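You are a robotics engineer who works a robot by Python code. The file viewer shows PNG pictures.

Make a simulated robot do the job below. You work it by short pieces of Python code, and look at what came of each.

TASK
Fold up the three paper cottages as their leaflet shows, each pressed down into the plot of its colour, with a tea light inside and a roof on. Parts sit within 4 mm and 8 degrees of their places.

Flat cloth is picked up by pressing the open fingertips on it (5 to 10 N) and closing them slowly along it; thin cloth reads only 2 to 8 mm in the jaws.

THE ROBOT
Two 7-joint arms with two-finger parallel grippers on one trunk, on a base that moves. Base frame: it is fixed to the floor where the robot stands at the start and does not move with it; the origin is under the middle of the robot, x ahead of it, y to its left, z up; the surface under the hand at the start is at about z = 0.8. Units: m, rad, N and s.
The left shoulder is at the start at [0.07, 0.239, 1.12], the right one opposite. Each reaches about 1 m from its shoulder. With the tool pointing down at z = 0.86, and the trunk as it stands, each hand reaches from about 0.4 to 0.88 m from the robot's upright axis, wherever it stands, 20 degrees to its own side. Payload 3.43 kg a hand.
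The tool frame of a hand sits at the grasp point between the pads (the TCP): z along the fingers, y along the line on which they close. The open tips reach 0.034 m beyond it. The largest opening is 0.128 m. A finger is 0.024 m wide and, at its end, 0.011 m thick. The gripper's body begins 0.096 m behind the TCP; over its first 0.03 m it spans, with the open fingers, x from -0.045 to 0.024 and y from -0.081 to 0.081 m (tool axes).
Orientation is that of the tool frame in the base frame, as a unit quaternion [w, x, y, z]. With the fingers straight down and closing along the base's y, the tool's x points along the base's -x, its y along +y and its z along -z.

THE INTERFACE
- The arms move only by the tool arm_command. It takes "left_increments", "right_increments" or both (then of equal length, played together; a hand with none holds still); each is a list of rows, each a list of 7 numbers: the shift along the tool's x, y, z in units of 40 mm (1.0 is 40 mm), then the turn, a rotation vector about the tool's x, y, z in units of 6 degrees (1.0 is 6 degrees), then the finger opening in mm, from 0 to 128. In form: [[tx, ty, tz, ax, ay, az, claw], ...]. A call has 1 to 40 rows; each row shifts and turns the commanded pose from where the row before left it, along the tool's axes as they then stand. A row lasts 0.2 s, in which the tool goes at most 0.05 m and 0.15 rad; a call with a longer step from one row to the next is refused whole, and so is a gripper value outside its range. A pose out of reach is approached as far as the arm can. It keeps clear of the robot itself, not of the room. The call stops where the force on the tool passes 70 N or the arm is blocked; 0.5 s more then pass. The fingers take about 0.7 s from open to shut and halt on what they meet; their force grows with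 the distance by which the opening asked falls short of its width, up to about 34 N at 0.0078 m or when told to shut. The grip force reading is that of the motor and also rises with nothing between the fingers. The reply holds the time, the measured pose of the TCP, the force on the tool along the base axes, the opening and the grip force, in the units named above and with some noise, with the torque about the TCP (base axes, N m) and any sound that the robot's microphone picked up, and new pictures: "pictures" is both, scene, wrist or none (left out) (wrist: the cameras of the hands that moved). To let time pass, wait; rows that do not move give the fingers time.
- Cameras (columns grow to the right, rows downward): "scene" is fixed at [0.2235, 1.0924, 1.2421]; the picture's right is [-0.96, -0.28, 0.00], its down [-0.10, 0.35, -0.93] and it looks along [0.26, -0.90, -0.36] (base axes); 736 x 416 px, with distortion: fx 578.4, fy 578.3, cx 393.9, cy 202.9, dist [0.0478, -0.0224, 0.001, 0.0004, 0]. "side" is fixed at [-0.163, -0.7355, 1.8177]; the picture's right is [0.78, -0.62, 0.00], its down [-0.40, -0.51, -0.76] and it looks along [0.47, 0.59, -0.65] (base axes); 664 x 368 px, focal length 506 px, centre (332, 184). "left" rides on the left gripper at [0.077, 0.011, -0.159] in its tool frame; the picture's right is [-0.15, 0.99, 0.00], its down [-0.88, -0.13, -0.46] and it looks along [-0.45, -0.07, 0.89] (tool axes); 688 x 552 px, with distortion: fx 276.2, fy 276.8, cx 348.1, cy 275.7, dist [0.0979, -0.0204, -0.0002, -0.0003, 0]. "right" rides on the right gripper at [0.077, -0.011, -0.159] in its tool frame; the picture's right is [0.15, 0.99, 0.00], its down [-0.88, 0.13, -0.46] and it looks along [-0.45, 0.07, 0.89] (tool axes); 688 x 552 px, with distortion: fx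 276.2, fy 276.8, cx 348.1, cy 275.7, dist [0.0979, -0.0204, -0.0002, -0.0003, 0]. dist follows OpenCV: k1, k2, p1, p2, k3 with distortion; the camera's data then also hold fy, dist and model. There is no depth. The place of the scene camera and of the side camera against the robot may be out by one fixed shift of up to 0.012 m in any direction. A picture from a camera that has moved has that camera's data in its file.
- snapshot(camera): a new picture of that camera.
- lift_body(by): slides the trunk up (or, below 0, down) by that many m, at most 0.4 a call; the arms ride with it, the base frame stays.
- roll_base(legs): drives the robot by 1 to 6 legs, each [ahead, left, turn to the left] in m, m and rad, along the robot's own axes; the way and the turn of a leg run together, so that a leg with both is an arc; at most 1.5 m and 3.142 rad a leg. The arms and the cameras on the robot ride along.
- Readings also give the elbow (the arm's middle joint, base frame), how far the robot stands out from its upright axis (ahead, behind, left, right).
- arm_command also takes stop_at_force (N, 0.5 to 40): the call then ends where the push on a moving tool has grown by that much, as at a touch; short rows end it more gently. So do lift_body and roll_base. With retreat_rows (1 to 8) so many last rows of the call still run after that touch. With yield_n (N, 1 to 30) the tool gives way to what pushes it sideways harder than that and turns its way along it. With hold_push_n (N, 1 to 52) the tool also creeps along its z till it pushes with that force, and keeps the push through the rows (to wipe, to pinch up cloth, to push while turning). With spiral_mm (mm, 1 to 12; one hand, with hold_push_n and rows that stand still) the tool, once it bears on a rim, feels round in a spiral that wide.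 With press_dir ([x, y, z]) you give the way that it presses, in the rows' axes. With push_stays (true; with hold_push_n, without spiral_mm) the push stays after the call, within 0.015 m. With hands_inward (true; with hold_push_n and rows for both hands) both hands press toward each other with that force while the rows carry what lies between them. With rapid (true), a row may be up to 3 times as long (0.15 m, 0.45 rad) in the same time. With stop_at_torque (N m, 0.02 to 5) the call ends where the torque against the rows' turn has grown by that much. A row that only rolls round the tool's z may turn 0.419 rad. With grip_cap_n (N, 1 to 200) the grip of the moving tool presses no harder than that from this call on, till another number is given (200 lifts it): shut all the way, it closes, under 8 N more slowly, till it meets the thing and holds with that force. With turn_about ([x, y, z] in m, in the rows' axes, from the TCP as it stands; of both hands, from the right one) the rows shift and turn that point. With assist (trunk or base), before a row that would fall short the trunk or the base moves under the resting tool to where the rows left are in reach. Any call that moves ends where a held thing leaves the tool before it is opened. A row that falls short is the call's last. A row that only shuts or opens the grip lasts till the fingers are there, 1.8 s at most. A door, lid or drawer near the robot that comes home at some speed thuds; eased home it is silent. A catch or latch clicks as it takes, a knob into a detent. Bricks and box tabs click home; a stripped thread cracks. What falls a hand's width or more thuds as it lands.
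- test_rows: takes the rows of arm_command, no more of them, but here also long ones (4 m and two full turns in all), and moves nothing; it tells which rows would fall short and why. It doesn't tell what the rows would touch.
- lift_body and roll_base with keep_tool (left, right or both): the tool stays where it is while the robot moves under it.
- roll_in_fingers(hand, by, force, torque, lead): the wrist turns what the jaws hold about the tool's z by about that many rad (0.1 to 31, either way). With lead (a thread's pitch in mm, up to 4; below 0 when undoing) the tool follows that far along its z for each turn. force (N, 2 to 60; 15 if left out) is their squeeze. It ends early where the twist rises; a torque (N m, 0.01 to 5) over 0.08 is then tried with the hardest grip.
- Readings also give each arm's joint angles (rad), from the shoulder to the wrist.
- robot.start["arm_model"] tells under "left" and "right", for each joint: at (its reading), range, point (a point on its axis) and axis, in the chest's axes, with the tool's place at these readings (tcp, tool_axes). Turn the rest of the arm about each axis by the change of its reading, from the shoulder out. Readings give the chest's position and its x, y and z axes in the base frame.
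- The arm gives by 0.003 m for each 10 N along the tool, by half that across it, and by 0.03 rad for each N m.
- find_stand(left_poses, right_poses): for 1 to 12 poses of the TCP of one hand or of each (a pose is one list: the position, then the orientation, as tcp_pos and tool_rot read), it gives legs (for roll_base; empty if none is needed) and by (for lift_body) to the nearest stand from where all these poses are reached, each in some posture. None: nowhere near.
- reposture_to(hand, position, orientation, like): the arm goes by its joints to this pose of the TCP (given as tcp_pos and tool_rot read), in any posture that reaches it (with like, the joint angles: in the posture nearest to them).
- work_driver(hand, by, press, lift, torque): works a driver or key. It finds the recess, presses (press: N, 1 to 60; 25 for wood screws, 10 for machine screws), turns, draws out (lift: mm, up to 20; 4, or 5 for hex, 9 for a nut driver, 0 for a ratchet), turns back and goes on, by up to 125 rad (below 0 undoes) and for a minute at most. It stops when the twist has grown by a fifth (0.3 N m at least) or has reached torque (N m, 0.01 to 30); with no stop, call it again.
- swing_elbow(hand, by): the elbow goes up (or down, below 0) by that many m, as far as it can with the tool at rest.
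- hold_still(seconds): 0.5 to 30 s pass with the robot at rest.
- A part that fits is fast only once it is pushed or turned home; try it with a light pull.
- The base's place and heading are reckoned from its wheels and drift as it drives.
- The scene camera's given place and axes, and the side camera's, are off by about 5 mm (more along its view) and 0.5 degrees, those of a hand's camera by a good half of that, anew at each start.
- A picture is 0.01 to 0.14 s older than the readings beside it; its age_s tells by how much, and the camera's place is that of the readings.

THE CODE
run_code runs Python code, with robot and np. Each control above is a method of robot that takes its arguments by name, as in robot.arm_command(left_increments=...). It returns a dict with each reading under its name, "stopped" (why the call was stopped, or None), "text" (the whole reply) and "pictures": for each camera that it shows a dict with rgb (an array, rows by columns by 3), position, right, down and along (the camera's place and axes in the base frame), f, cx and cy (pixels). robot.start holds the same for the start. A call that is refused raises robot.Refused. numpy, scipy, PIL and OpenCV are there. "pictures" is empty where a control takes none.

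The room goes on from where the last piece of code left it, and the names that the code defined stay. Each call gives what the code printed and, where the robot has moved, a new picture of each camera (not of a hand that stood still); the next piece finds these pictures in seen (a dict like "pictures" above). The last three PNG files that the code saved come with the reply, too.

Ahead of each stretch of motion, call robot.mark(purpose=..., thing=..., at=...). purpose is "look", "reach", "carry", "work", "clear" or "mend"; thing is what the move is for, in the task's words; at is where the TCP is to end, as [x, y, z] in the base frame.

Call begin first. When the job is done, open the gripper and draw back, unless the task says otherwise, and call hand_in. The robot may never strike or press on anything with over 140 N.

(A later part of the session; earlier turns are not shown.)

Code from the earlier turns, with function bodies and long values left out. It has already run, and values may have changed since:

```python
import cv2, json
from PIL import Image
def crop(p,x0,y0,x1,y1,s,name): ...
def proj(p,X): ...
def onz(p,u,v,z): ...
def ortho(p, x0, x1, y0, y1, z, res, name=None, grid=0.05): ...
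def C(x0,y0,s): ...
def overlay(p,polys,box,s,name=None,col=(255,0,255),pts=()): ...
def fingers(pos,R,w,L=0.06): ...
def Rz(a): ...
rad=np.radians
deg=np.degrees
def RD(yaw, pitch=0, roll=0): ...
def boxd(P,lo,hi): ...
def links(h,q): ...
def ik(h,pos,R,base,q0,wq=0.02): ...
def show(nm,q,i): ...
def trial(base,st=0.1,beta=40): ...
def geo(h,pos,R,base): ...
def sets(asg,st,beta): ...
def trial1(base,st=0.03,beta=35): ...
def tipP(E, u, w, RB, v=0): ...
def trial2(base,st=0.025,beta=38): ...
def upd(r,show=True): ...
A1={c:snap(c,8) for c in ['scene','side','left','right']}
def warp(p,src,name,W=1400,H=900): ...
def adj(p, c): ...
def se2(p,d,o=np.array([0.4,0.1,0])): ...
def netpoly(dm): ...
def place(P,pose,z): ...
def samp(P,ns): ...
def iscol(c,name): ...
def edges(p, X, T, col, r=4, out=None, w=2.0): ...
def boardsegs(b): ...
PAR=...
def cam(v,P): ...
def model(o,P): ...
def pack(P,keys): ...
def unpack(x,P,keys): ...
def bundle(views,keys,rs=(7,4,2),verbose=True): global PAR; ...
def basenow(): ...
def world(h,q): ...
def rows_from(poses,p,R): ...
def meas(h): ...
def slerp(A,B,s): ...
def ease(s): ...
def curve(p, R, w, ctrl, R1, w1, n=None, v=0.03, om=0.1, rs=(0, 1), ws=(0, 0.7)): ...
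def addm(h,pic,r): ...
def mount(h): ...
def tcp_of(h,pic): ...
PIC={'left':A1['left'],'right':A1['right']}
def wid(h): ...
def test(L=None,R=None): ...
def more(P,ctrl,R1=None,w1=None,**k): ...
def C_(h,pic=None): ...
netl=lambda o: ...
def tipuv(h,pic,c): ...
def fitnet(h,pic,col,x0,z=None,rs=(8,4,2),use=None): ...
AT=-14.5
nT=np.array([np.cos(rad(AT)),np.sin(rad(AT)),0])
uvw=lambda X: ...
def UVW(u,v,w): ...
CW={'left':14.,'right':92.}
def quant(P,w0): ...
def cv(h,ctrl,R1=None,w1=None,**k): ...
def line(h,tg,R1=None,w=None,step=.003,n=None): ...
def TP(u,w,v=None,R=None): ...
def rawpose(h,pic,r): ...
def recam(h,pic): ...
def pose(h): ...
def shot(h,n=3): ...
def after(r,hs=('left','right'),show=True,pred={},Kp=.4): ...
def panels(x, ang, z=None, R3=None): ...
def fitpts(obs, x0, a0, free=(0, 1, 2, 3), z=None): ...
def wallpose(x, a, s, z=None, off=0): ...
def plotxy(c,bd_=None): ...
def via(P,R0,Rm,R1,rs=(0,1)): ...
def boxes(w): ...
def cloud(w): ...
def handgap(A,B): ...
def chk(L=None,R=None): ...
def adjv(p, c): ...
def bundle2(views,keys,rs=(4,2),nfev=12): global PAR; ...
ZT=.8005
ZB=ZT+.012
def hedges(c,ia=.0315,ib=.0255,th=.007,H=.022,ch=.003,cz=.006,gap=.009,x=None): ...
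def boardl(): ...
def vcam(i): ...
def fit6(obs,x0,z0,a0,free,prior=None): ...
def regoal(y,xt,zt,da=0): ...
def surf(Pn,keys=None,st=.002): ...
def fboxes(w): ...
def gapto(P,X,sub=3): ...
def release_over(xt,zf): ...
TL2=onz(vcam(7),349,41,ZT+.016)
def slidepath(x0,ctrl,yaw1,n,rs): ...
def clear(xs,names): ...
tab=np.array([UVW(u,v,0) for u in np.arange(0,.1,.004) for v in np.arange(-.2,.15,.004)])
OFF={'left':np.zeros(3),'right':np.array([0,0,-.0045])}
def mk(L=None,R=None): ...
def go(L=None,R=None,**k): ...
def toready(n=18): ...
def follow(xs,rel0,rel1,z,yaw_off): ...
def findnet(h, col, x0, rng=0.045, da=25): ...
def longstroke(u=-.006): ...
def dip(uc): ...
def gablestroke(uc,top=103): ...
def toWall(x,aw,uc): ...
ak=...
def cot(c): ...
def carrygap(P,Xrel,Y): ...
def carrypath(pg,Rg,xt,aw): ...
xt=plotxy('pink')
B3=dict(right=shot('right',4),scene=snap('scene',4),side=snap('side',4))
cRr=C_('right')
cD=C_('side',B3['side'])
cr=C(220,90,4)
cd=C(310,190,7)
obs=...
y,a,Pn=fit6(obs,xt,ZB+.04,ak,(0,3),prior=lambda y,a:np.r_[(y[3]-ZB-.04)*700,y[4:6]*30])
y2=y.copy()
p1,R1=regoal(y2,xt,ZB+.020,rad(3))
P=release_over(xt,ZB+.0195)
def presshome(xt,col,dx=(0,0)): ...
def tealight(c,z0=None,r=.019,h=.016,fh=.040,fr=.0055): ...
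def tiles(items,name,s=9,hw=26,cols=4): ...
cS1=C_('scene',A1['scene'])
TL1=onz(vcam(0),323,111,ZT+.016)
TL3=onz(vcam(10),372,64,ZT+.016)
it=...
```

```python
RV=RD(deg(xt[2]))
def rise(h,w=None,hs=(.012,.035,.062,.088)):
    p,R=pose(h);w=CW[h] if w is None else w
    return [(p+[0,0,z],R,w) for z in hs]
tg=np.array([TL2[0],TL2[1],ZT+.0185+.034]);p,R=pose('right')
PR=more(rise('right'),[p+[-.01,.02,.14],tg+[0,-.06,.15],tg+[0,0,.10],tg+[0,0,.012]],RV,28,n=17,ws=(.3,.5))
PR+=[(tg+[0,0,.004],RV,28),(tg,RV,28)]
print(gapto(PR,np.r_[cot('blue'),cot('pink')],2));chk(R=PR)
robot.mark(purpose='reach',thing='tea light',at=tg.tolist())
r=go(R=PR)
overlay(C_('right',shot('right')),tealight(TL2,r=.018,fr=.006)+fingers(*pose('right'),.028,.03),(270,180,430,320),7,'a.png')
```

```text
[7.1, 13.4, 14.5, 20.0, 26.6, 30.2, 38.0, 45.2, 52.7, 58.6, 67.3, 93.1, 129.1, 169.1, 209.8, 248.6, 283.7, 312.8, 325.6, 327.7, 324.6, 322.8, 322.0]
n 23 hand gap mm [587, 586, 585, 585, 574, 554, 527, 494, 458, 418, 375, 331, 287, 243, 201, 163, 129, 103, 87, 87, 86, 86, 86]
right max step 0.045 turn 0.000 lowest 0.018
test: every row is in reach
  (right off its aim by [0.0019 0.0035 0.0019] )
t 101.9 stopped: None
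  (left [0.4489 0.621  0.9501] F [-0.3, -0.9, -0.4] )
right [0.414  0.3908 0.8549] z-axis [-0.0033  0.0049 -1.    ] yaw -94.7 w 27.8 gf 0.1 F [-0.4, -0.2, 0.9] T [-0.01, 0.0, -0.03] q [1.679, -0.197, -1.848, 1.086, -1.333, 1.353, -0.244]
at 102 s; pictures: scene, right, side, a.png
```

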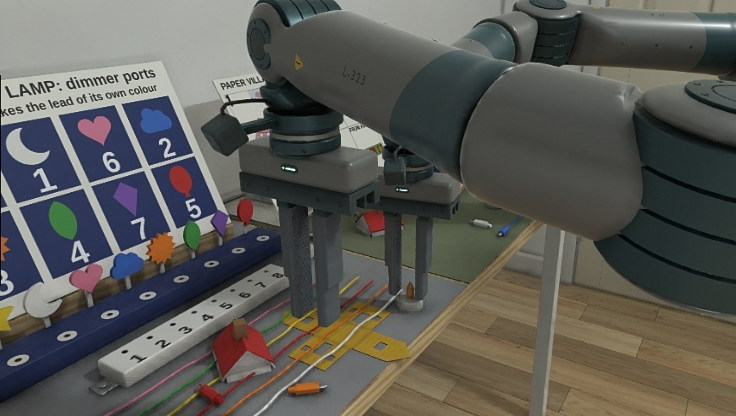

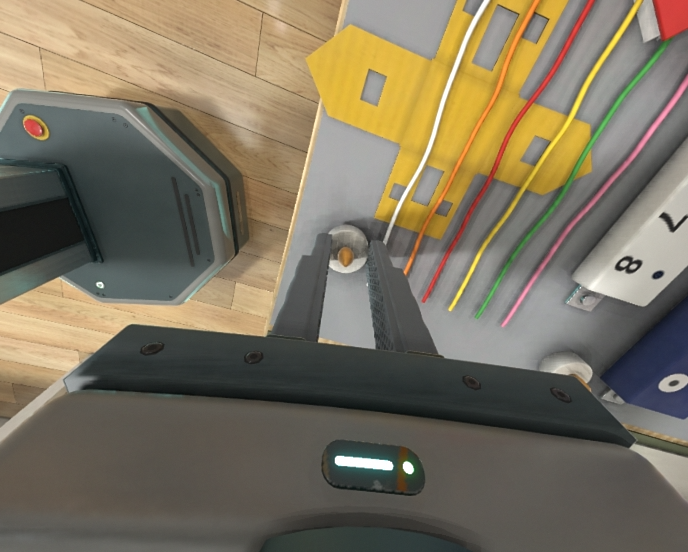

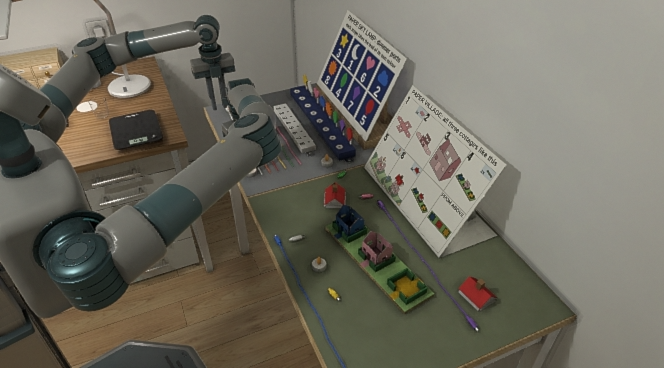

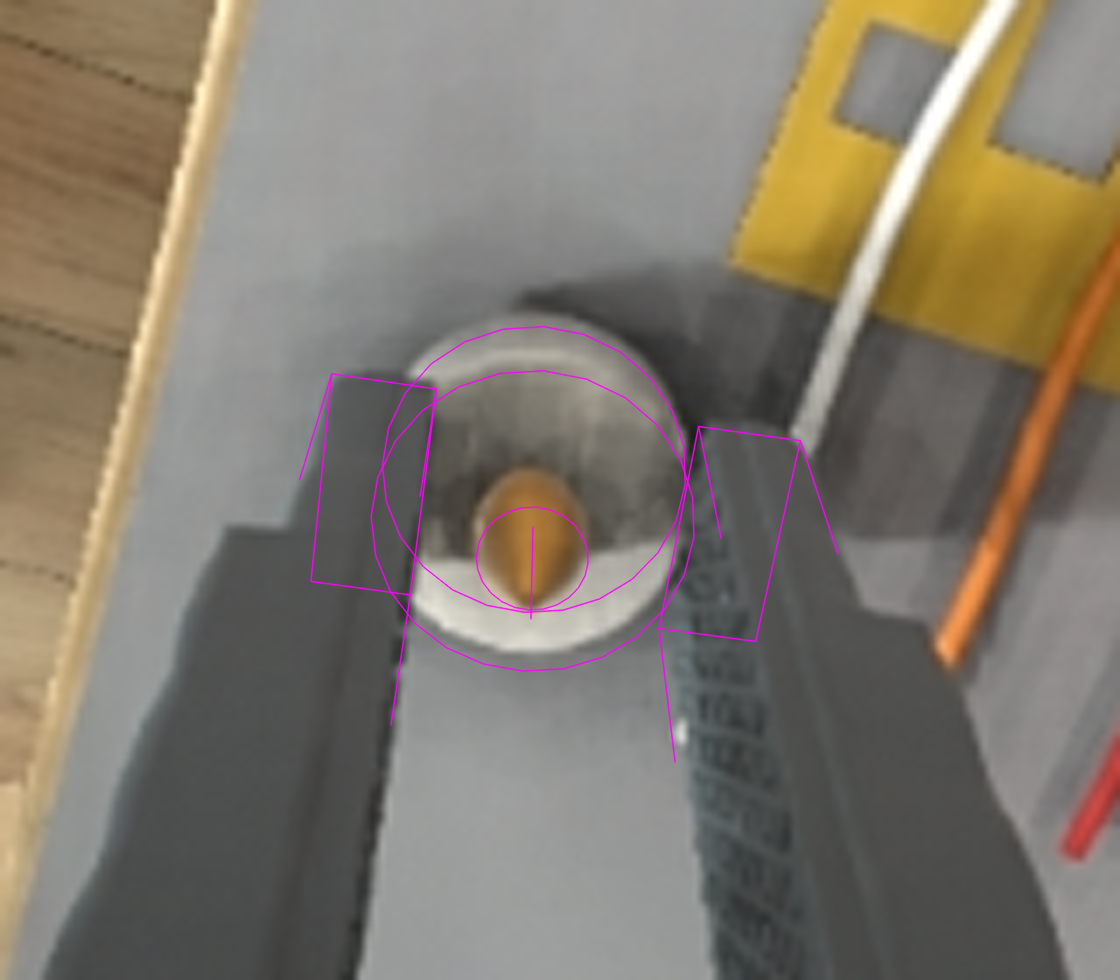

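```python
def fitlight(h,c0,z0,R0=None):
    # fit the white top disc's and flame's outline by colour edges -> xy
    p=C_(h);im=p['rgb'].astype(float)
    hsv=cv2.cvtColor(p['rgb'],cv2.COLOR_RGB2HSV).astype(float);m=(hsv[...,0]*2>20)&(hsv[...,0]*2<45)&(hsv[...,1]>120)
    u,v=proj(p,np.array([c0[0],c0[1],z0+.026]));yy,xx=np.mgrid[:m.shape[0],:m.shape[1]];m&=(xx-u)**2+(yy-v)**2<22**2
    n,lab,st,cen=cv2.connectedComponentsWithStats(m.astype(np.uint8));k=1+st[1:,4].argmax();cu=cen[k]
    def sil(c):
        t=np.linspace(0,2*np.pi,24);X=np.concatenate([np.c_[c[0]+r*np.cos(t),c[1]+r*np.sin(t),np.full(24,z0+z)] for z,r in((.016,.005),(.02,.006),(.026,.006),(.032,.0045),(.041,.0005))])
        M=cv2.moments(cv2.convexHull(proj(p,X).astype(np.float32)));return np.array([M['m10'],M['m01']])/M['m00']
    c=np.array(c0[:2],float)
    for i in range(4):
        J=np.array([(sil(c+d)-sil(c))/.001 for d in np.eye(2)*.001]).T;c=c+np.linalg.solve(J,cu-sil(c))
    return c
c=fitlight('right',TL2,ZT);print(c,pose('right')[0])
tg=np.array([c[0],c[1],ZT+.0185+.034])
robot.mark(purpose='reach',thing='tea light',at=tg.tolist())
r=go(R=[(tg,RV,18),(tg,RV,0)],grip_cap_n=15)
overlay(C_('right',shot('right')),tealight(c,r=.018,fr=.006),(270,180,430,320),7,'a.png')
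```

```text
[0.412  0.3894] [0.414  0.3908 0.8549]
t 104.4 stopped: None
  (left [0.4488 0.6213 0.9502] F [0.0, 0.3, 0.3] )
right [0.4127 0.3883 0.853 ] z-axis [ 0.0007 -0.0018 -1.    ] yaw -94.6 w 11.4 gf 14.3 F [-1.1, 1.3, 0.0] T [-0.04, 0.01, -0.07] q [1.681, -0.194, -1.855, 1.101, -1.339, 1.353, -0.234]
at 104 s; pictures: scene, right, side, a.png
```

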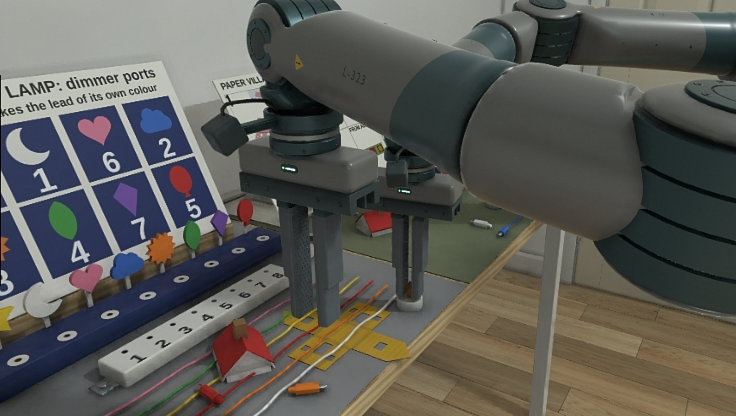

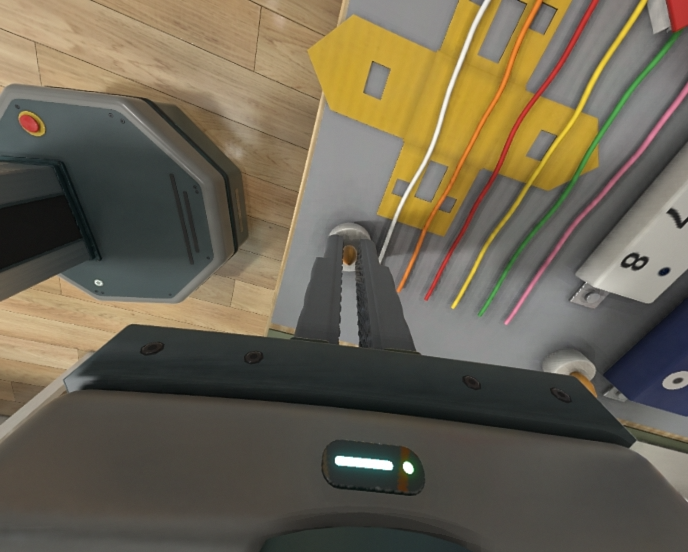

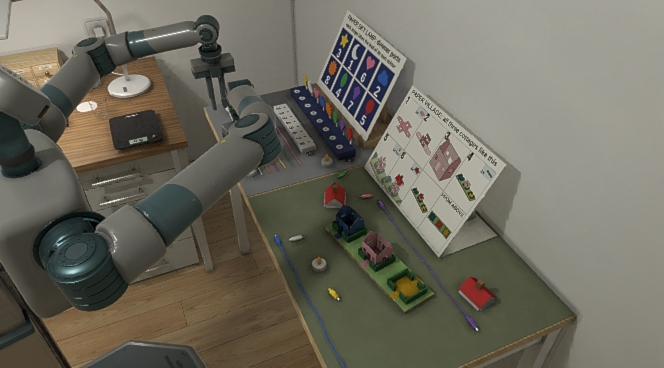

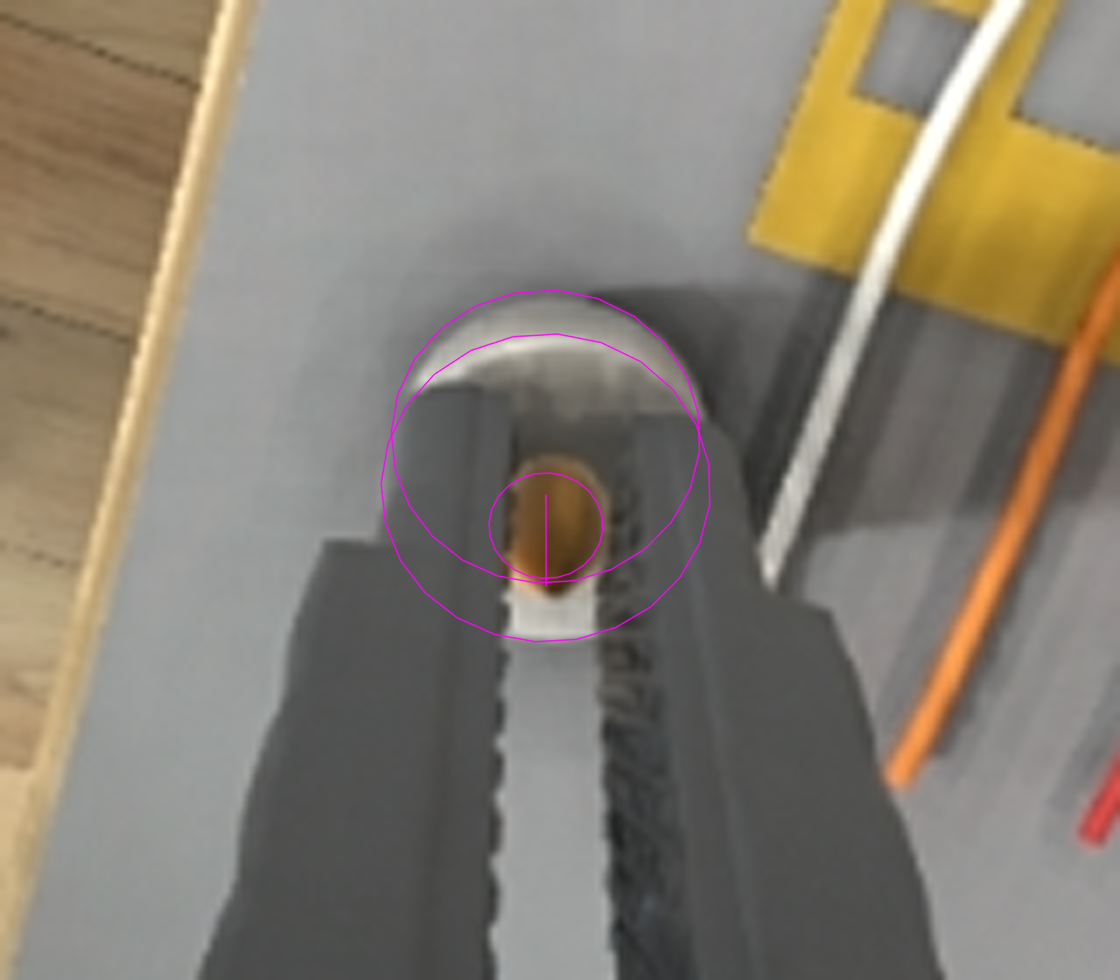

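```python
xy=fitnet('right',PIC['right'],'yellow',PAR['yellow']);xy0=PAR['yellow'].copy();cy=uvw(np.r_[xy0[:2],ZT]);print(cy)
im=ortho(vcam(1),0.40,0.54,0.33,0.58,ZT+.003,0.0002,None,0)
def tof(X): return (int((0.58-X[1])/.0002),int((0.54-X[0])/.0002))
for u in(.074,.096): cv2.line(im,tof(UVW(u,.12,0)),tof(UVW(u,.37,0)),(255,0,255),1)
Image.fromarray(im).save('b.png')
xt=plotxy('blue');p,R=pose('right');HL=.0185+.034
tg=np.array([xt[0],xt[1],ZB+.001+HL+.056])
PR=cv('right',[p+[0,0,.09],(p+tg)/2+[0,0,.12],tg+[0,0.01,.10],tg],RV,0,n=15)
Xl=np.concatenate(tealight([0,0],-HL,.018)[:2])@RV
print(carrygap(PR,Xl,cot('blue')))
tgL=UVW(.085,cy[1]+.043,.035+.008)
PL=[(*pose('left'),22)]*6+cv('left',[tgL+[0,0,.07],tgL],RD(AT-90),1,n=9)
chk(PL,PR)
robot.mark(purpose='carry',thing='tea light',at=tg.tolist())
r=go(PL,PR)
overlay(C_('right',shot('right')),list(panels(xt,[1.53]*4,ZB+.001).values())+tealight(pose('right')[0],pose('right')[0][2]-HL,r=.018,fr=.006),(260,150,450,340),6,'a.png')
```

```text
net yellow [0.4795 0.4805] ang -14.6 n 99 med 0.08
[0.0887 0.3017 0.    ]
[346, 335, 316, 289, 257, 222, 185, 146, 109, 76, 49, 35, 17, 11, 9]
n 15 hand gap mm [87, 93, 108, 133, 165, 201, 232, 259, 283, 304, 324, 342, 356, 364, 367]
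left max step 0.024 turn 0.001 lowest 0.009
right max step 0.043 turn 0.000 lowest 0.034
test: every row is in reach
t 108.6 stopped: None
left [0.4869 0.5201 0.8428] z-axis [-0.0003  0.0025 -1.    ] yaw -104.4 w 0.0 gf 23.7 F [-0.2, 0.3, 0.5] T [0.0, -0.01, 0.0] q [1.452, 0.724, -1.475, 1.419, 1.471, -1.576, -1.131]
right [ 0.4863 -0.0072  0.9221] z-axis [ 0.0009 -0.0007 -1.    ] yaw -94.6 w 11.4 gf 14.9 F [-0.1, -0.7, 1.1] T [-0.01, -0.06, -0.03] q [1.805, 0.567, -1.859, 1.447, -1.361, 1.435, -0.651]
at 109 s; pictures: scene, right, left, side, b.png, a.png
```

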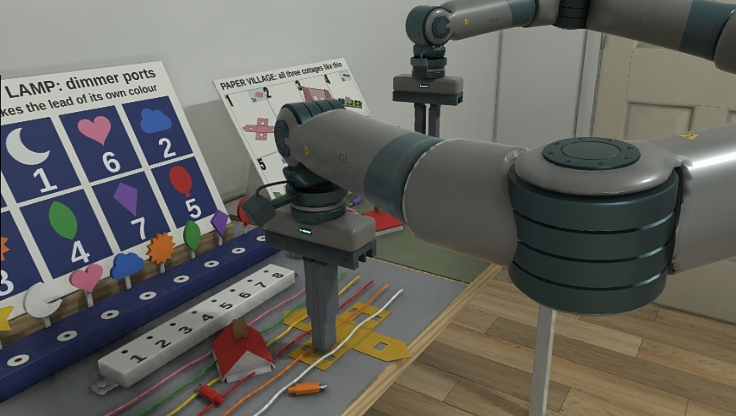

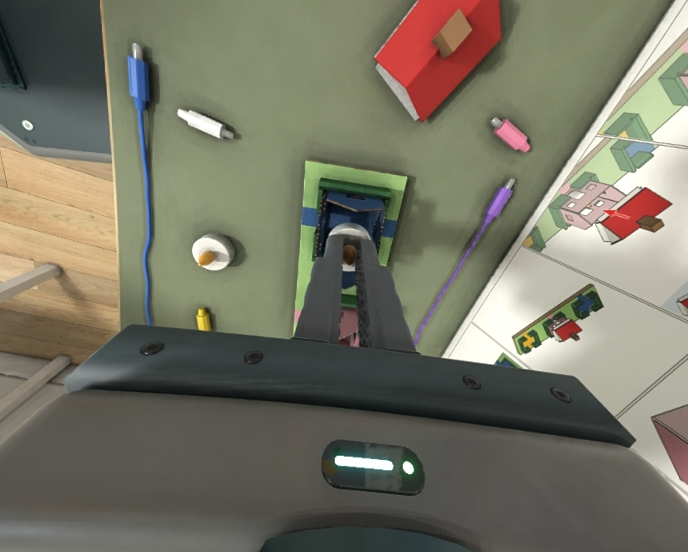

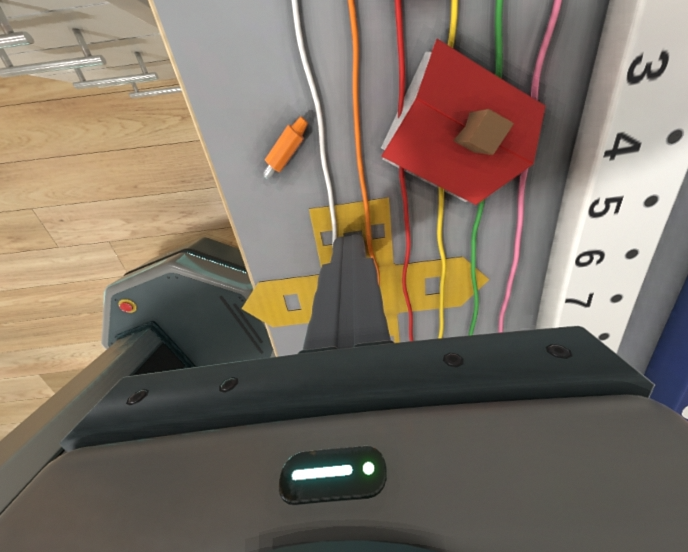

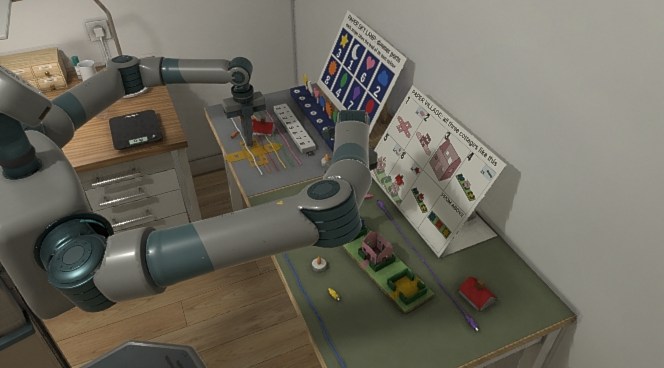

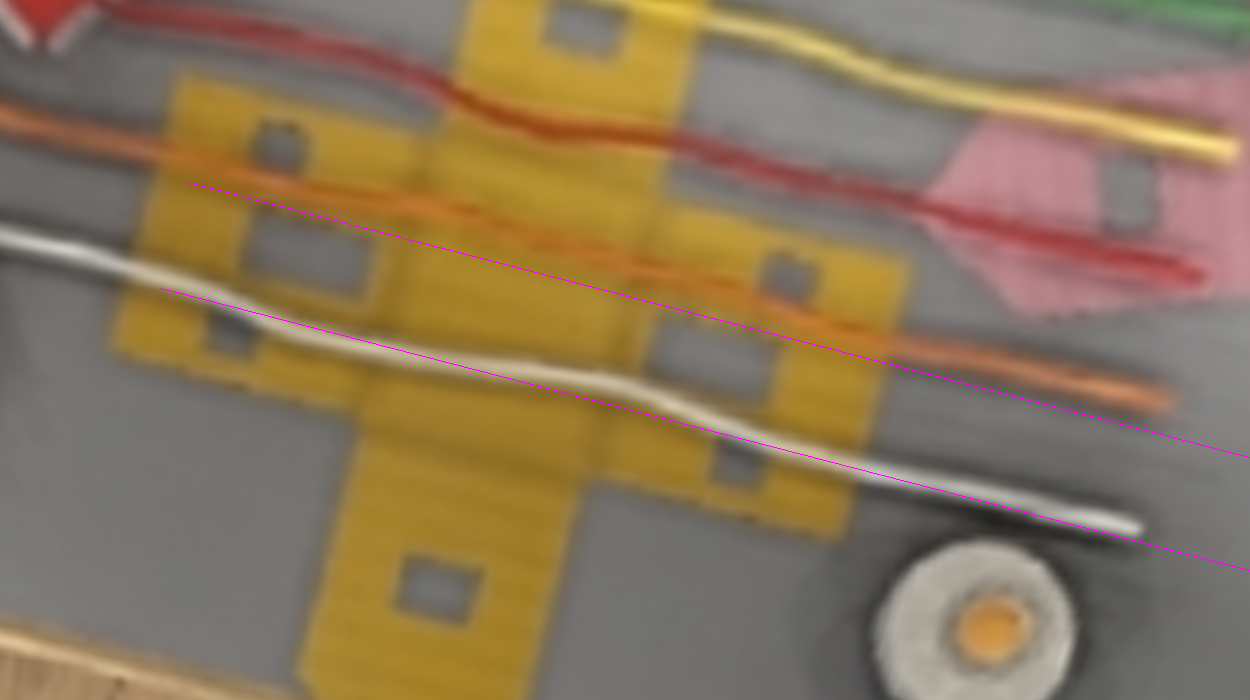

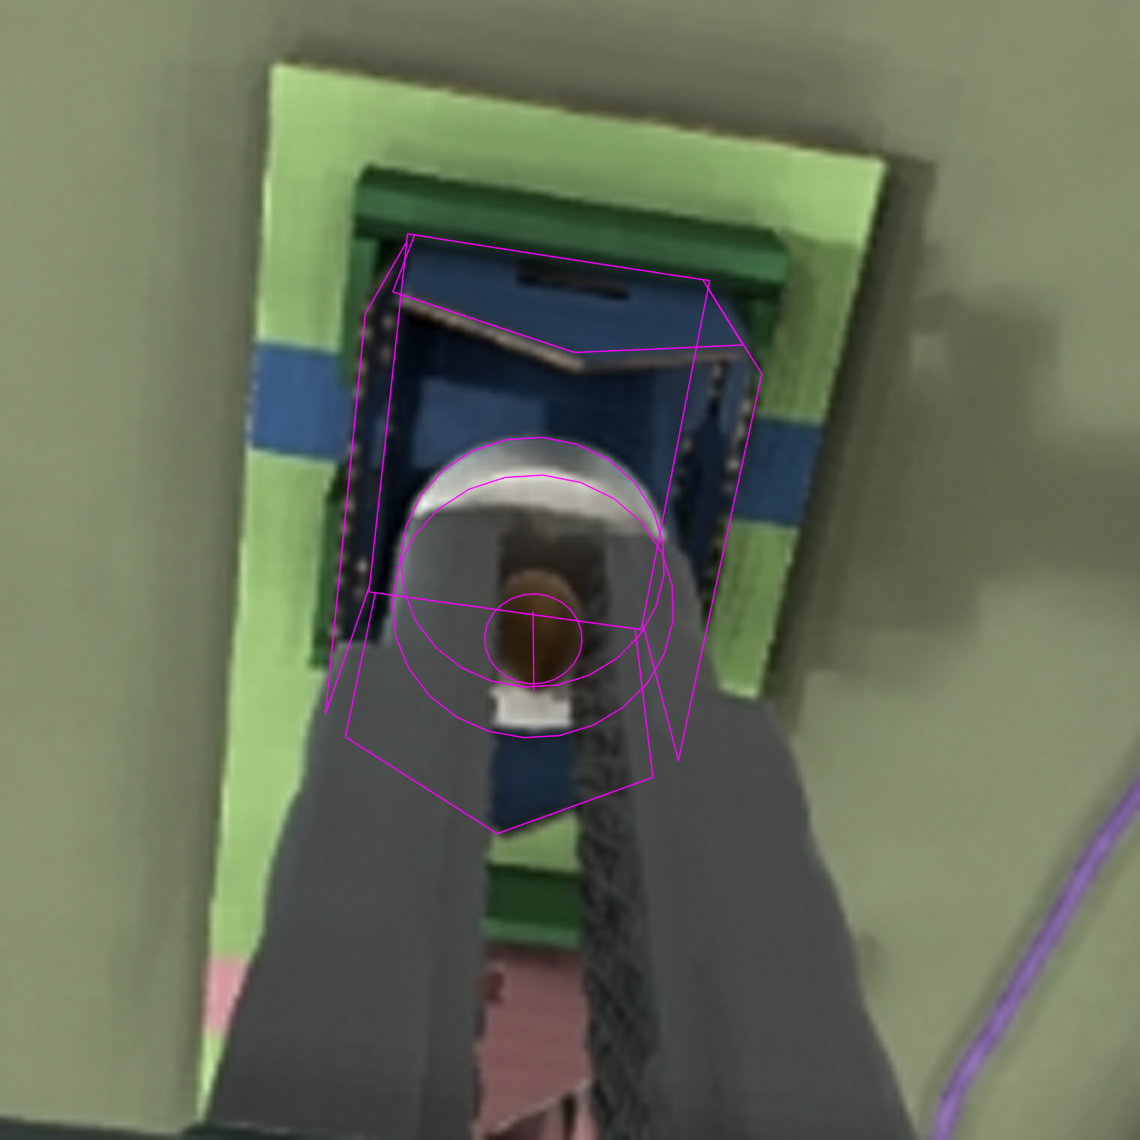

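```python
def setlight(h,c,dx=(0,0),z=.8661):
    xt=plotxy(c);p,R=pose(h);tg=np.array([xt[0]+dx[0],xt[1]+dx[1],z])
    robot.mark(purpose='carry',thing='tea light',at=tg.tolist())
    return go(**{'R' if h=='right' else 'L':cv(h,[tg+[0,0,.03],tg],R,n=7)})
r=setlight('right','blue',(0,-.0004))
p,R=pose('right')
robot.mark(purpose='clear',thing='tea light',at=(p+[0,0,.075]).tolist())
r=go(R=[(p,R,19)]+rise('right',19,(.008,.026,.05,.072)),grip_cap_n=200)
overlay(C_('right',shot('right')),tealight(xt,ZB+.001,r=.018,fr=.006),(260,150,450,340),6,'a.png')
```

```text
t 110.4 stopped: None
  (left [0.487  0.5199 0.8425] F [0.1, -0.2, -0.1] )
right [ 0.4862 -0.0073  0.8665] z-axis [ 0.0013 -0.0011 -1.    ] yaw -94.6 w 11.4 gf 15.3 F [-0.1, 0.2, 0.5] T [-0.03, 0.05, 0.02] q [1.735, 0.565, -1.892, 1.452, -1.41, 1.354, -0.639]
t 112.2 stopped: None
  (left [0.4871 0.5198 0.8422] F [-0.1, 0.1, 0.0] )
right [ 0.4863 -0.0077  0.9384] z-axis [ 0.0015 -0.0011 -1.    ] yaw -94.6 w 18.7 gf 0.1 F [0.3, -0.5, -0.7] T [0.01, -0.02, -0.02] q [1.829, 0.565, -1.864, 1.443, -1.34, 1.447, -0.656]
at 112 s; pictures: scene, right, side, a.png
```

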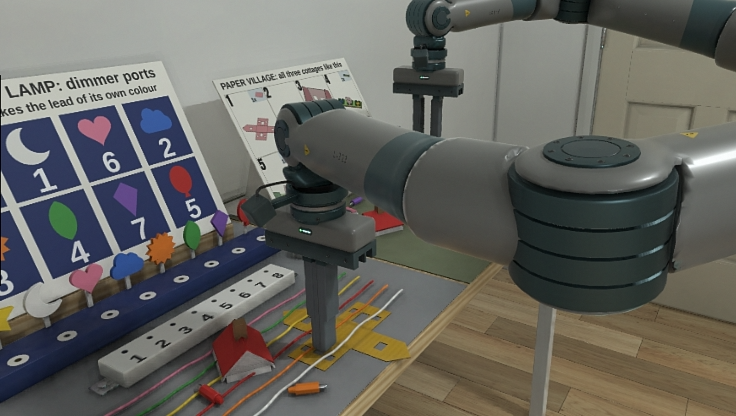

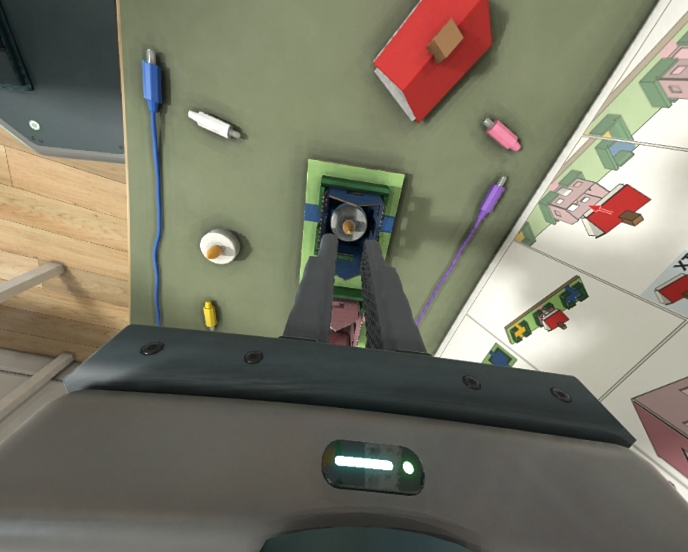

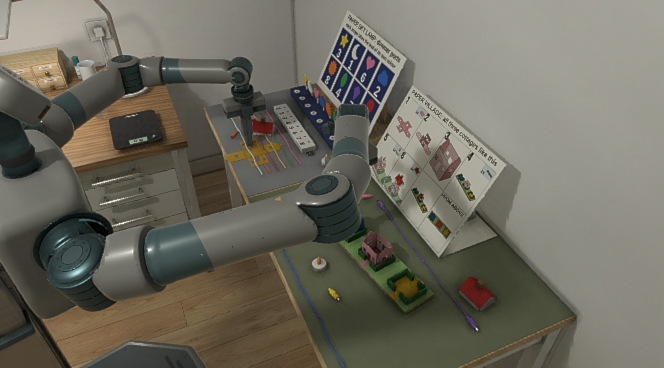

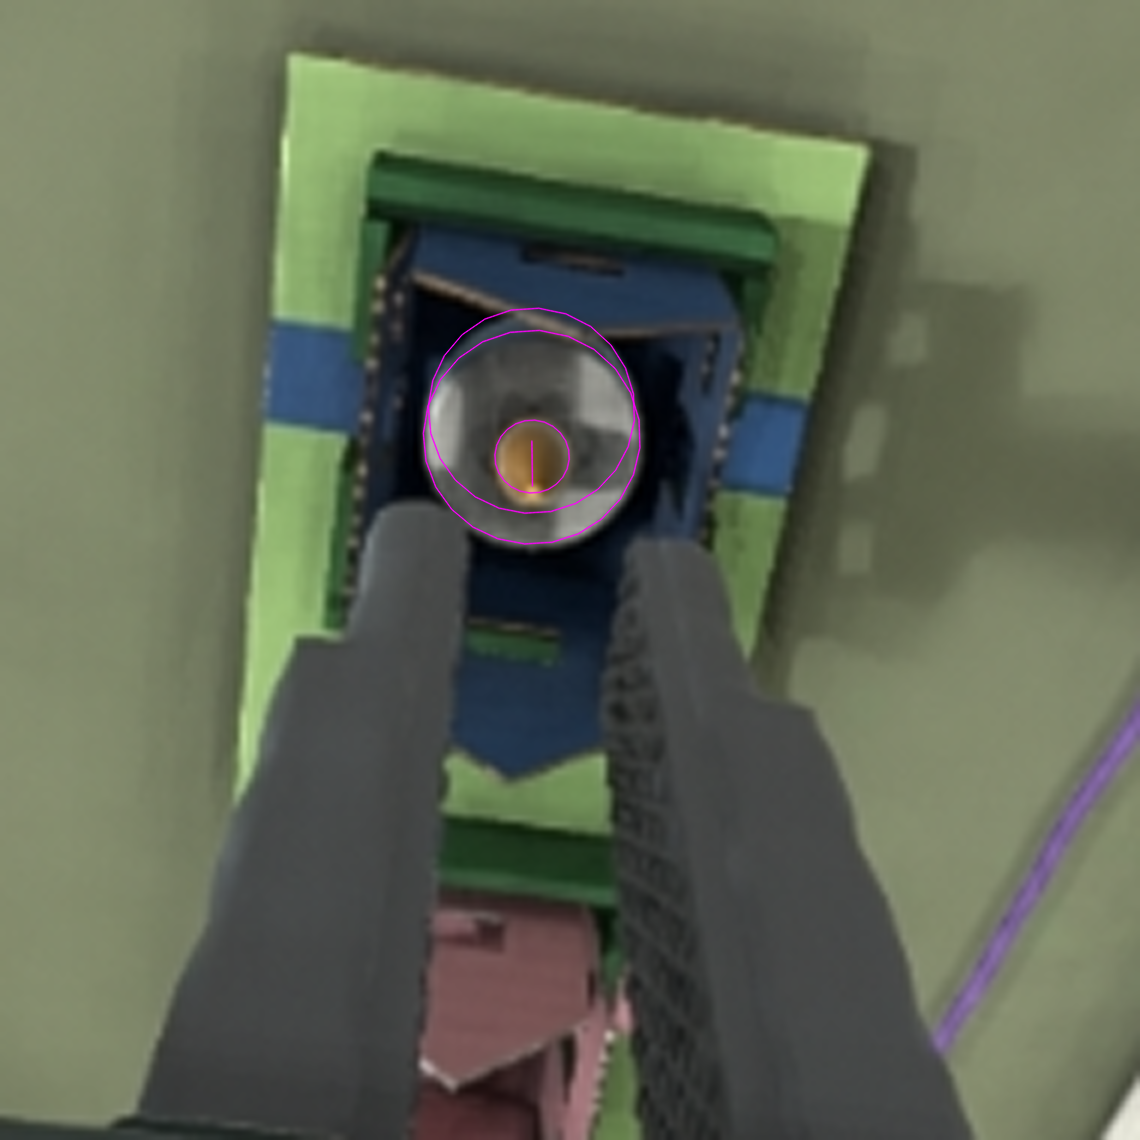

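```python
RB=RD(AT,57);v0=-.004;tgR=TP(-.02,-.035);p,R=pose('right')
PR=cv('right',[p+[-.02,.01,.04],UVW(-.04,-.06,.15),UVW(-.08,0,.06),tgR],RB,92,n=18,rs=(0.02,.92),ws=(.3,.8))
tgL=UVW(.0875,cy[1]+.043,.0365)
PL=[(*pose('left'),1)]*15+cv('left',[tgL+[0,0,.004],tgL],None,1,n=3)
chk(PL,PR);print(gapto(PR,tab),gapto(PR,cot('blue'))[:6])
robot.mark(purpose='reach',thing='yellow cottage net',at=tgL.tolist())
r=go(PL,PR)
p,R=pose('left');t2=UVW(.0885,.145,0);t2[2]=p[2]
robot.mark(purpose='work',thing='slide the yellow cottage net to the table edge',at=t2.tolist())
r=go(L=[(p,R,1)]*4+curve(p,R,1,[t2],R,1,n=13),hold_push_n=8,push_stays=True)
shot('left');xy1=findnet('left','yellow',np.r_[UVW(.089,.145,0)[:2],rad(AT)],.05,15)
p,R=pose('left');print('finger in net frame',Rz(xy1[2]).T@(p-np.r_[xy1[:2],p[2]]),'net uvw',uvw(np.r_[xy1[:2],ZT]))
```

```text
n 18 hand gap mm [362, 347, 330, 314, 298, 283, 275, 279, 272, 265, 265, 267, 270, 276, 280, 285, 287, 288]
left max step 0.002 turn 0.000 lowest 0.002
right max step 0.031 turn 0.136 lowest -0.055
test: every row is in reach
[143.6, 139.4, 132.5, 124.6, 116.9, 110.8, 104.4, 95.9, 85.4, 73.1, 61.6, 52.6, 39.5, 31.7, 25.4, 24.2, 28.3, 35.5] [31.2, 31.2, 32.6, 39.5, 51.3, 64.9]
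t 116.2 stopped: None
left [0.4889 0.52   0.8368] z-axis [-0.0005  0.0053 -1.    ] yaw -104.3 w 0.0 gf 23.3 F [-0.5, -0.2, 0.1] T [0.0, 0.01, 0.01] q [1.44, 0.717, -1.478, 1.407, 1.464, -1.564, -1.134]
right [0.264  0.2179 0.7745] z-axis [ 0.8113 -0.2109 -0.5453] yaw -14.6 w 92.2 gf 0.0 F [-0.5, -0.4, 0.4] T [-0.05, -0.02, -0.04] q [1.651, -0.293, -2.363, 2.164, -2.285, 1.84, -0.223]
t 120.1 stopped: None
left [0.4407 0.3268 0.8351] z-axis [ 0.0006  0.0088 -1.    ] yaw -104.2 w 0.0 gf 22.8 F [1.4, 4.2, 9.6] T [0.06, -0.04, 0.02] q [1.41, 0.463, -1.457, 1.574, 1.417, -1.62, -0.719]
  (right [0.2637 0.2182 0.7746] F [-0.5, -0.1, 0.2] )
net yellow [0.4428 0.3149] ang -10.2 n 104 med 0.21
finger in net frame [-0.0042  0.0113  0.    ] net uvw [0.0941 0.1347 0.    ]
at 120 s; pictures: scene, right, left, side
```

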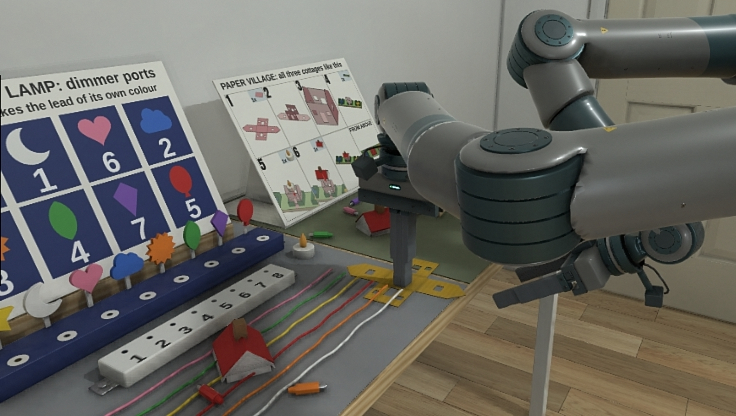

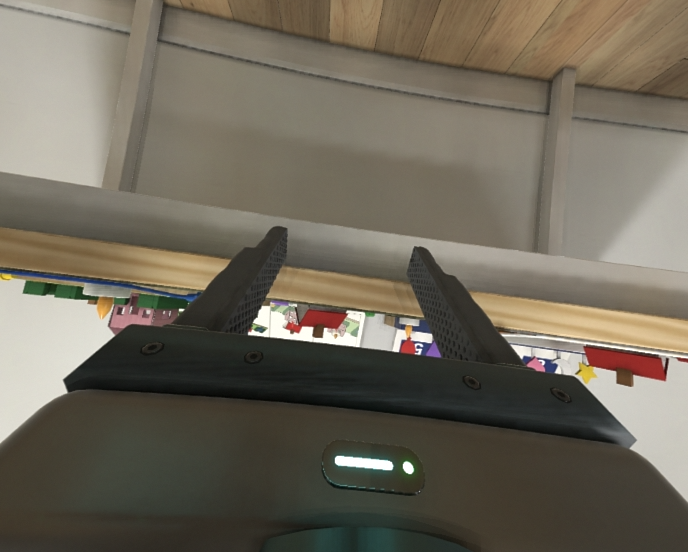

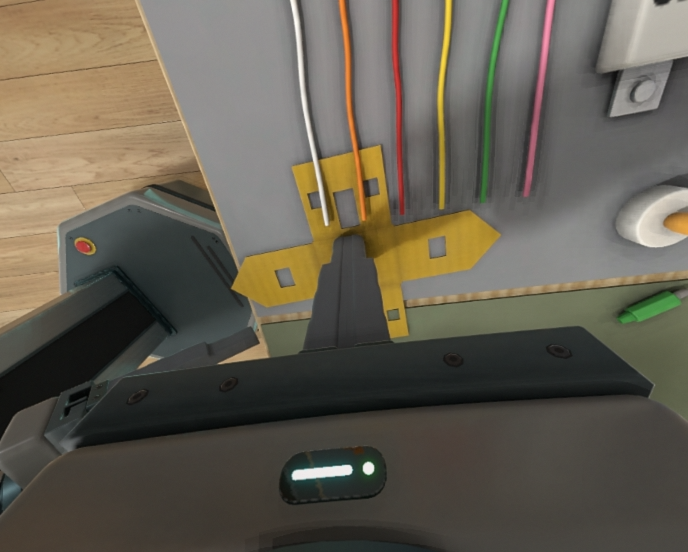

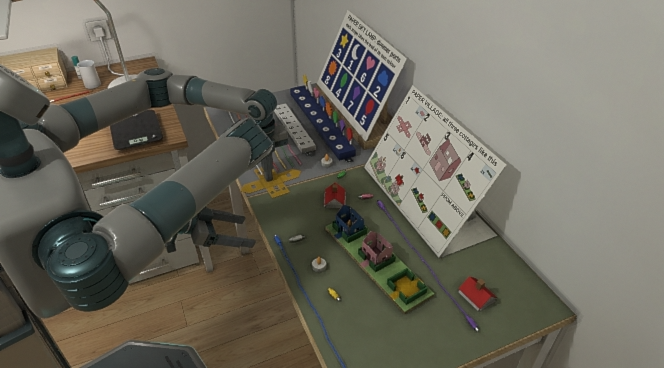

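```python
p,R=pose('left');t2=UVW(.020,-.019,0);t2[2]=p[2]
P=curve(p,R,1,[t2],RD(AT-90-5),1,n=11);chk(L=P)
robot.mark(purpose='work',thing='slide the yellow cottage net to the table edge',at=t2.tolist())
r=go(L=P,hold_push_n=8,push_stays=True)
shot('left');xy2=findnet('left','yellow',np.r_[UVW(.036,-.003,0)[:2],rad(AT)],.032,20)
p,R=pose('left');print('finger in net frame',Rz(xy2[2]).T@(p-np.r_[xy2[:2],p[2]]),'net uvw',uvw(np.r_[xy2[:2],ZT]))
```

```text
n 11 hand gap mm [113, 102, 90, 78, 68, 61, 55, 51, 53, 50, 44]
left max step 0.021 turn 0.011 lowest 0.000
test: every row is in reach
t 122.9 stopped: None
left [0.3313 0.1851 0.8354] z-axis [ 0.0011 -0.0028 -1.    ] yaw -109.6 w 0.0 gf 23.6 F [1.6, 2.4, 8.0] T [0.16, -0.04, -0.01] q [1.377, 0.243, -1.464, 1.782, 1.395, -1.665, -0.393]
  (right [0.2635 0.2184 0.7748] F [-0.3, 0.6, -1.1] )
net yellow [0.3613 0.2059] ang -12.8 n 114 med 0.30
finger in net frame [-0.0246 -0.0269  0.    ] net uvw [0.0424 0.0087 0.    ]
at 123 s; pictures: scene, left, side
```

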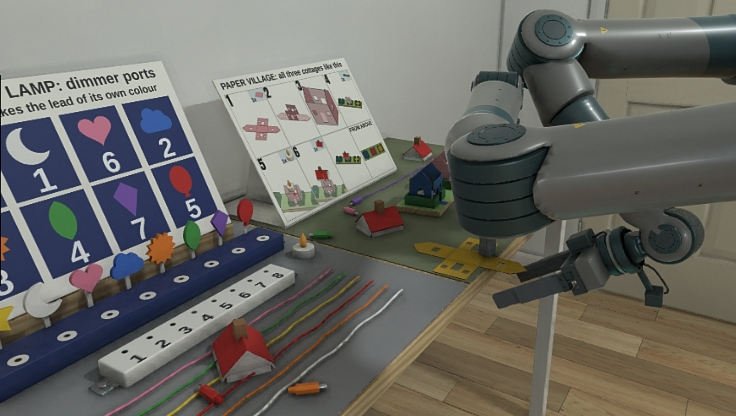

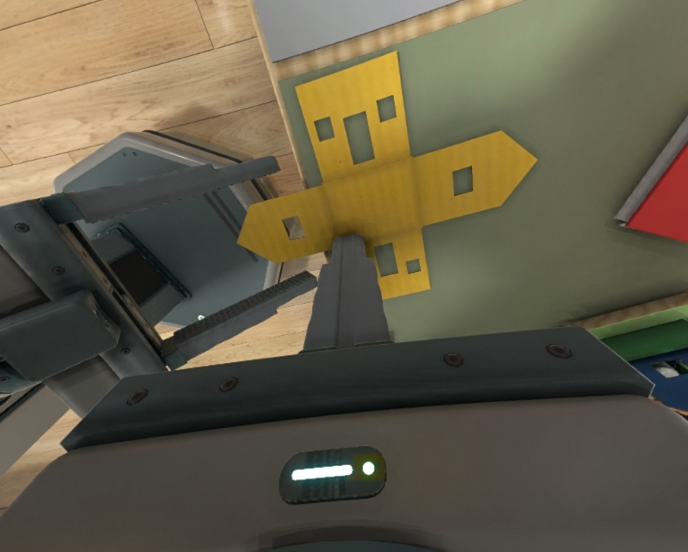

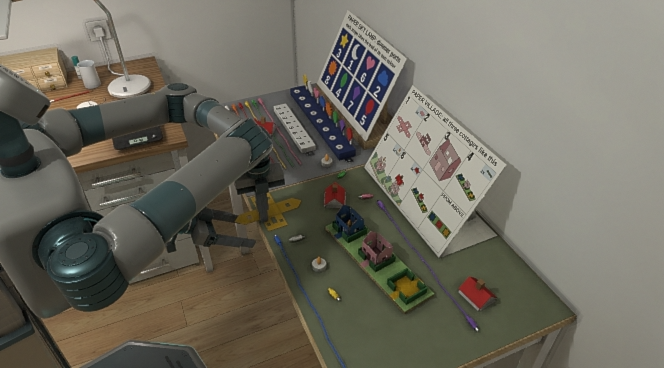

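```python
c=uvw(np.r_[xy2[:2],ZT]);goal=np.array([.010,-.002]);d=goal-c[:2];trav=d/.74;fin=goal+[.008,0];sta=fin-trav;print(sta,fin)
p,R=pose('left');tg=UVW(*sta,.037);R0=RD(AT+2.5-90);OFF['left']=np.array([0,0,-.001])
robot.mark(purpose='reach',thing='yellow cottage floor',at=tg.tolist())
r=go(L=curve(p,R,1,[p+[0,0,.014],tg+[0,0,.016],tg],R0,1,n=5))
p,R=pose('left');t2=UVW(*fin,0);t2[2]=p[2]
robot.mark(purpose='work',thing='slide the yellow cottage net to the table edge',at=t2.tolist())
r=go(L=[(p,R,1)]*4+curve(p,R,1,[t2],RD(AT-90),1,n=6),hold_push_n=8,push_stays=True)
shot('left');xy3=findnet('left','yellow',np.r_[UVW(*goal,0)[:2],rad(AT)],.02,10)
p,R=pose('left');print('finger in net frame',Rz(xy3[2]).T@(p-np.r_[xy3[:2],p[2]]),'net uvw',uvw(np.r_[xy3[:2],ZT]))
```

```text
[0.0618 0.0125] [ 0.018 -0.002]
t 124.4 stopped: None
left [0.3813 0.2045 0.8372] z-axis [-0.0003 -0.0006 -1.    ] yaw -102.1 w 0.0 gf 23.5 F [-0.4, 0.6, -0.2] T [0.0, 0.0, 0.01] q [1.384, 0.26, -1.445, 1.649, 1.393, -1.658, -0.417]
  (right [0.2635 0.2185 0.7748] F [0.0, 0.4, 0.5] )
t 126.9 stopped: None
left [0.3361 0.2016 0.836 ] z-axis [-0.0013 -0.0064 -1.    ] yaw -104.2 w 0.0 gf 23.6 F [3.5, 0.6, 7.2] T [0.07, -0.15, -0.04] q [1.365, 0.278, -1.447, 1.796, 1.389, -1.674, -0.326]
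  (right [0.2634 0.2185 0.7749] F [0.3, -0.6, -0.1] )
net yellow [0.3188 0.2029] ang -12.7 n 102 med 0.30
finger in net frame [0.0172 0.0025 0.    ] net uvw [ 0.0021 -0.0047  0.    ]
at 127 s; pictures: scene, left, side
```

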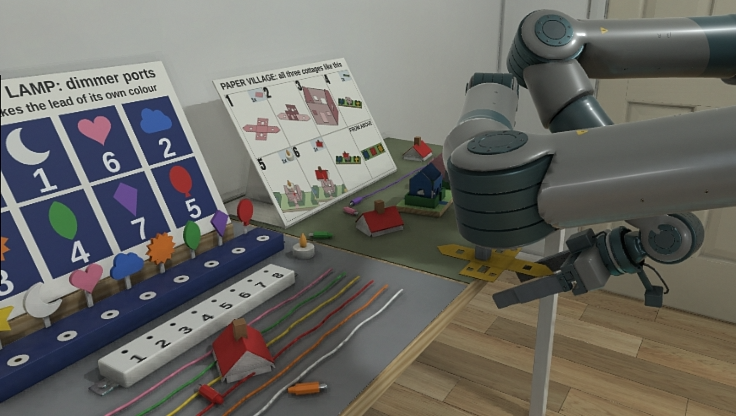

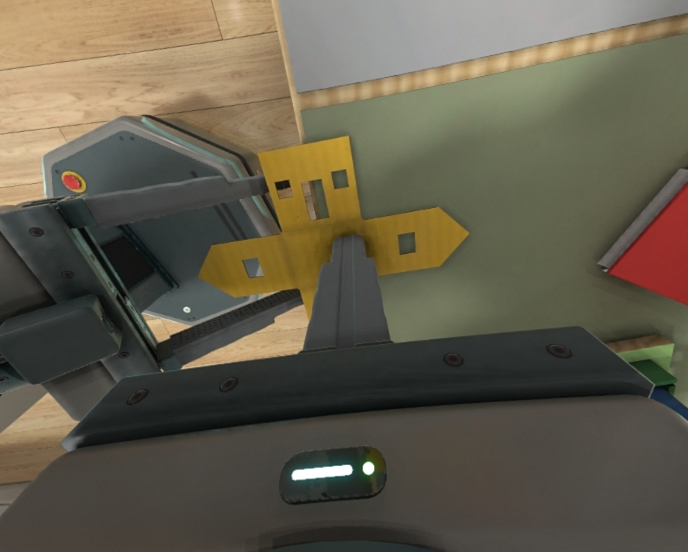

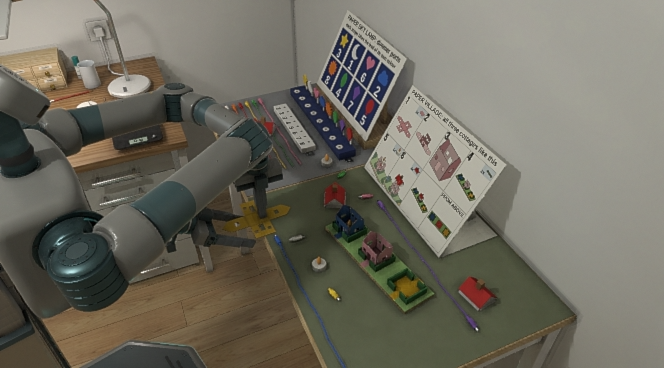

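```python
p,R=pose('left');t2=p+nT*.010
robot.mark(purpose='mend',thing='yellow cottage net',at=t2.tolist())
r=go(L=curve(p,R,1,[t2],R,1,n=3),hold_push_n=8,push_stays=True)
xy3=fitnet('left',shot('left'),'yellow',xy3+np.r_[nT[:2]*.008,0],rs=(10,6,3,2))
p,R=pose('left');c=uvw(np.r_[xy3[:2],ZT]);print('finger in net frame',Rz(xy3[2]).T@(p-np.r_[xy3[:2],p[2]]),'net uvw',c)
```

```text
t 127.9 stopped: None
left [0.3429 0.1983 0.8357] z-axis [-0.008  -0.0016 -1.    ] yaw -104.2 w 0.0 gf 23.4 F [-2.5, 1.3, 9.4] T [0.11, 0.1, -0.04] q [1.368, 0.267, -1.447, 1.763, 1.395, -1.676, -0.347]
  (right [0.2632 0.2185 0.7749] F [0.2, -0.4, 0.5] )
net yellow [0.3253 0.1999] ang -12.7 n 102 med 0.29
finger in net frame [0.0175 0.0023 0.    ] net uvw [ 0.0091 -0.0061  0.    ]
at 128 s; pictures: scene, left, side
```

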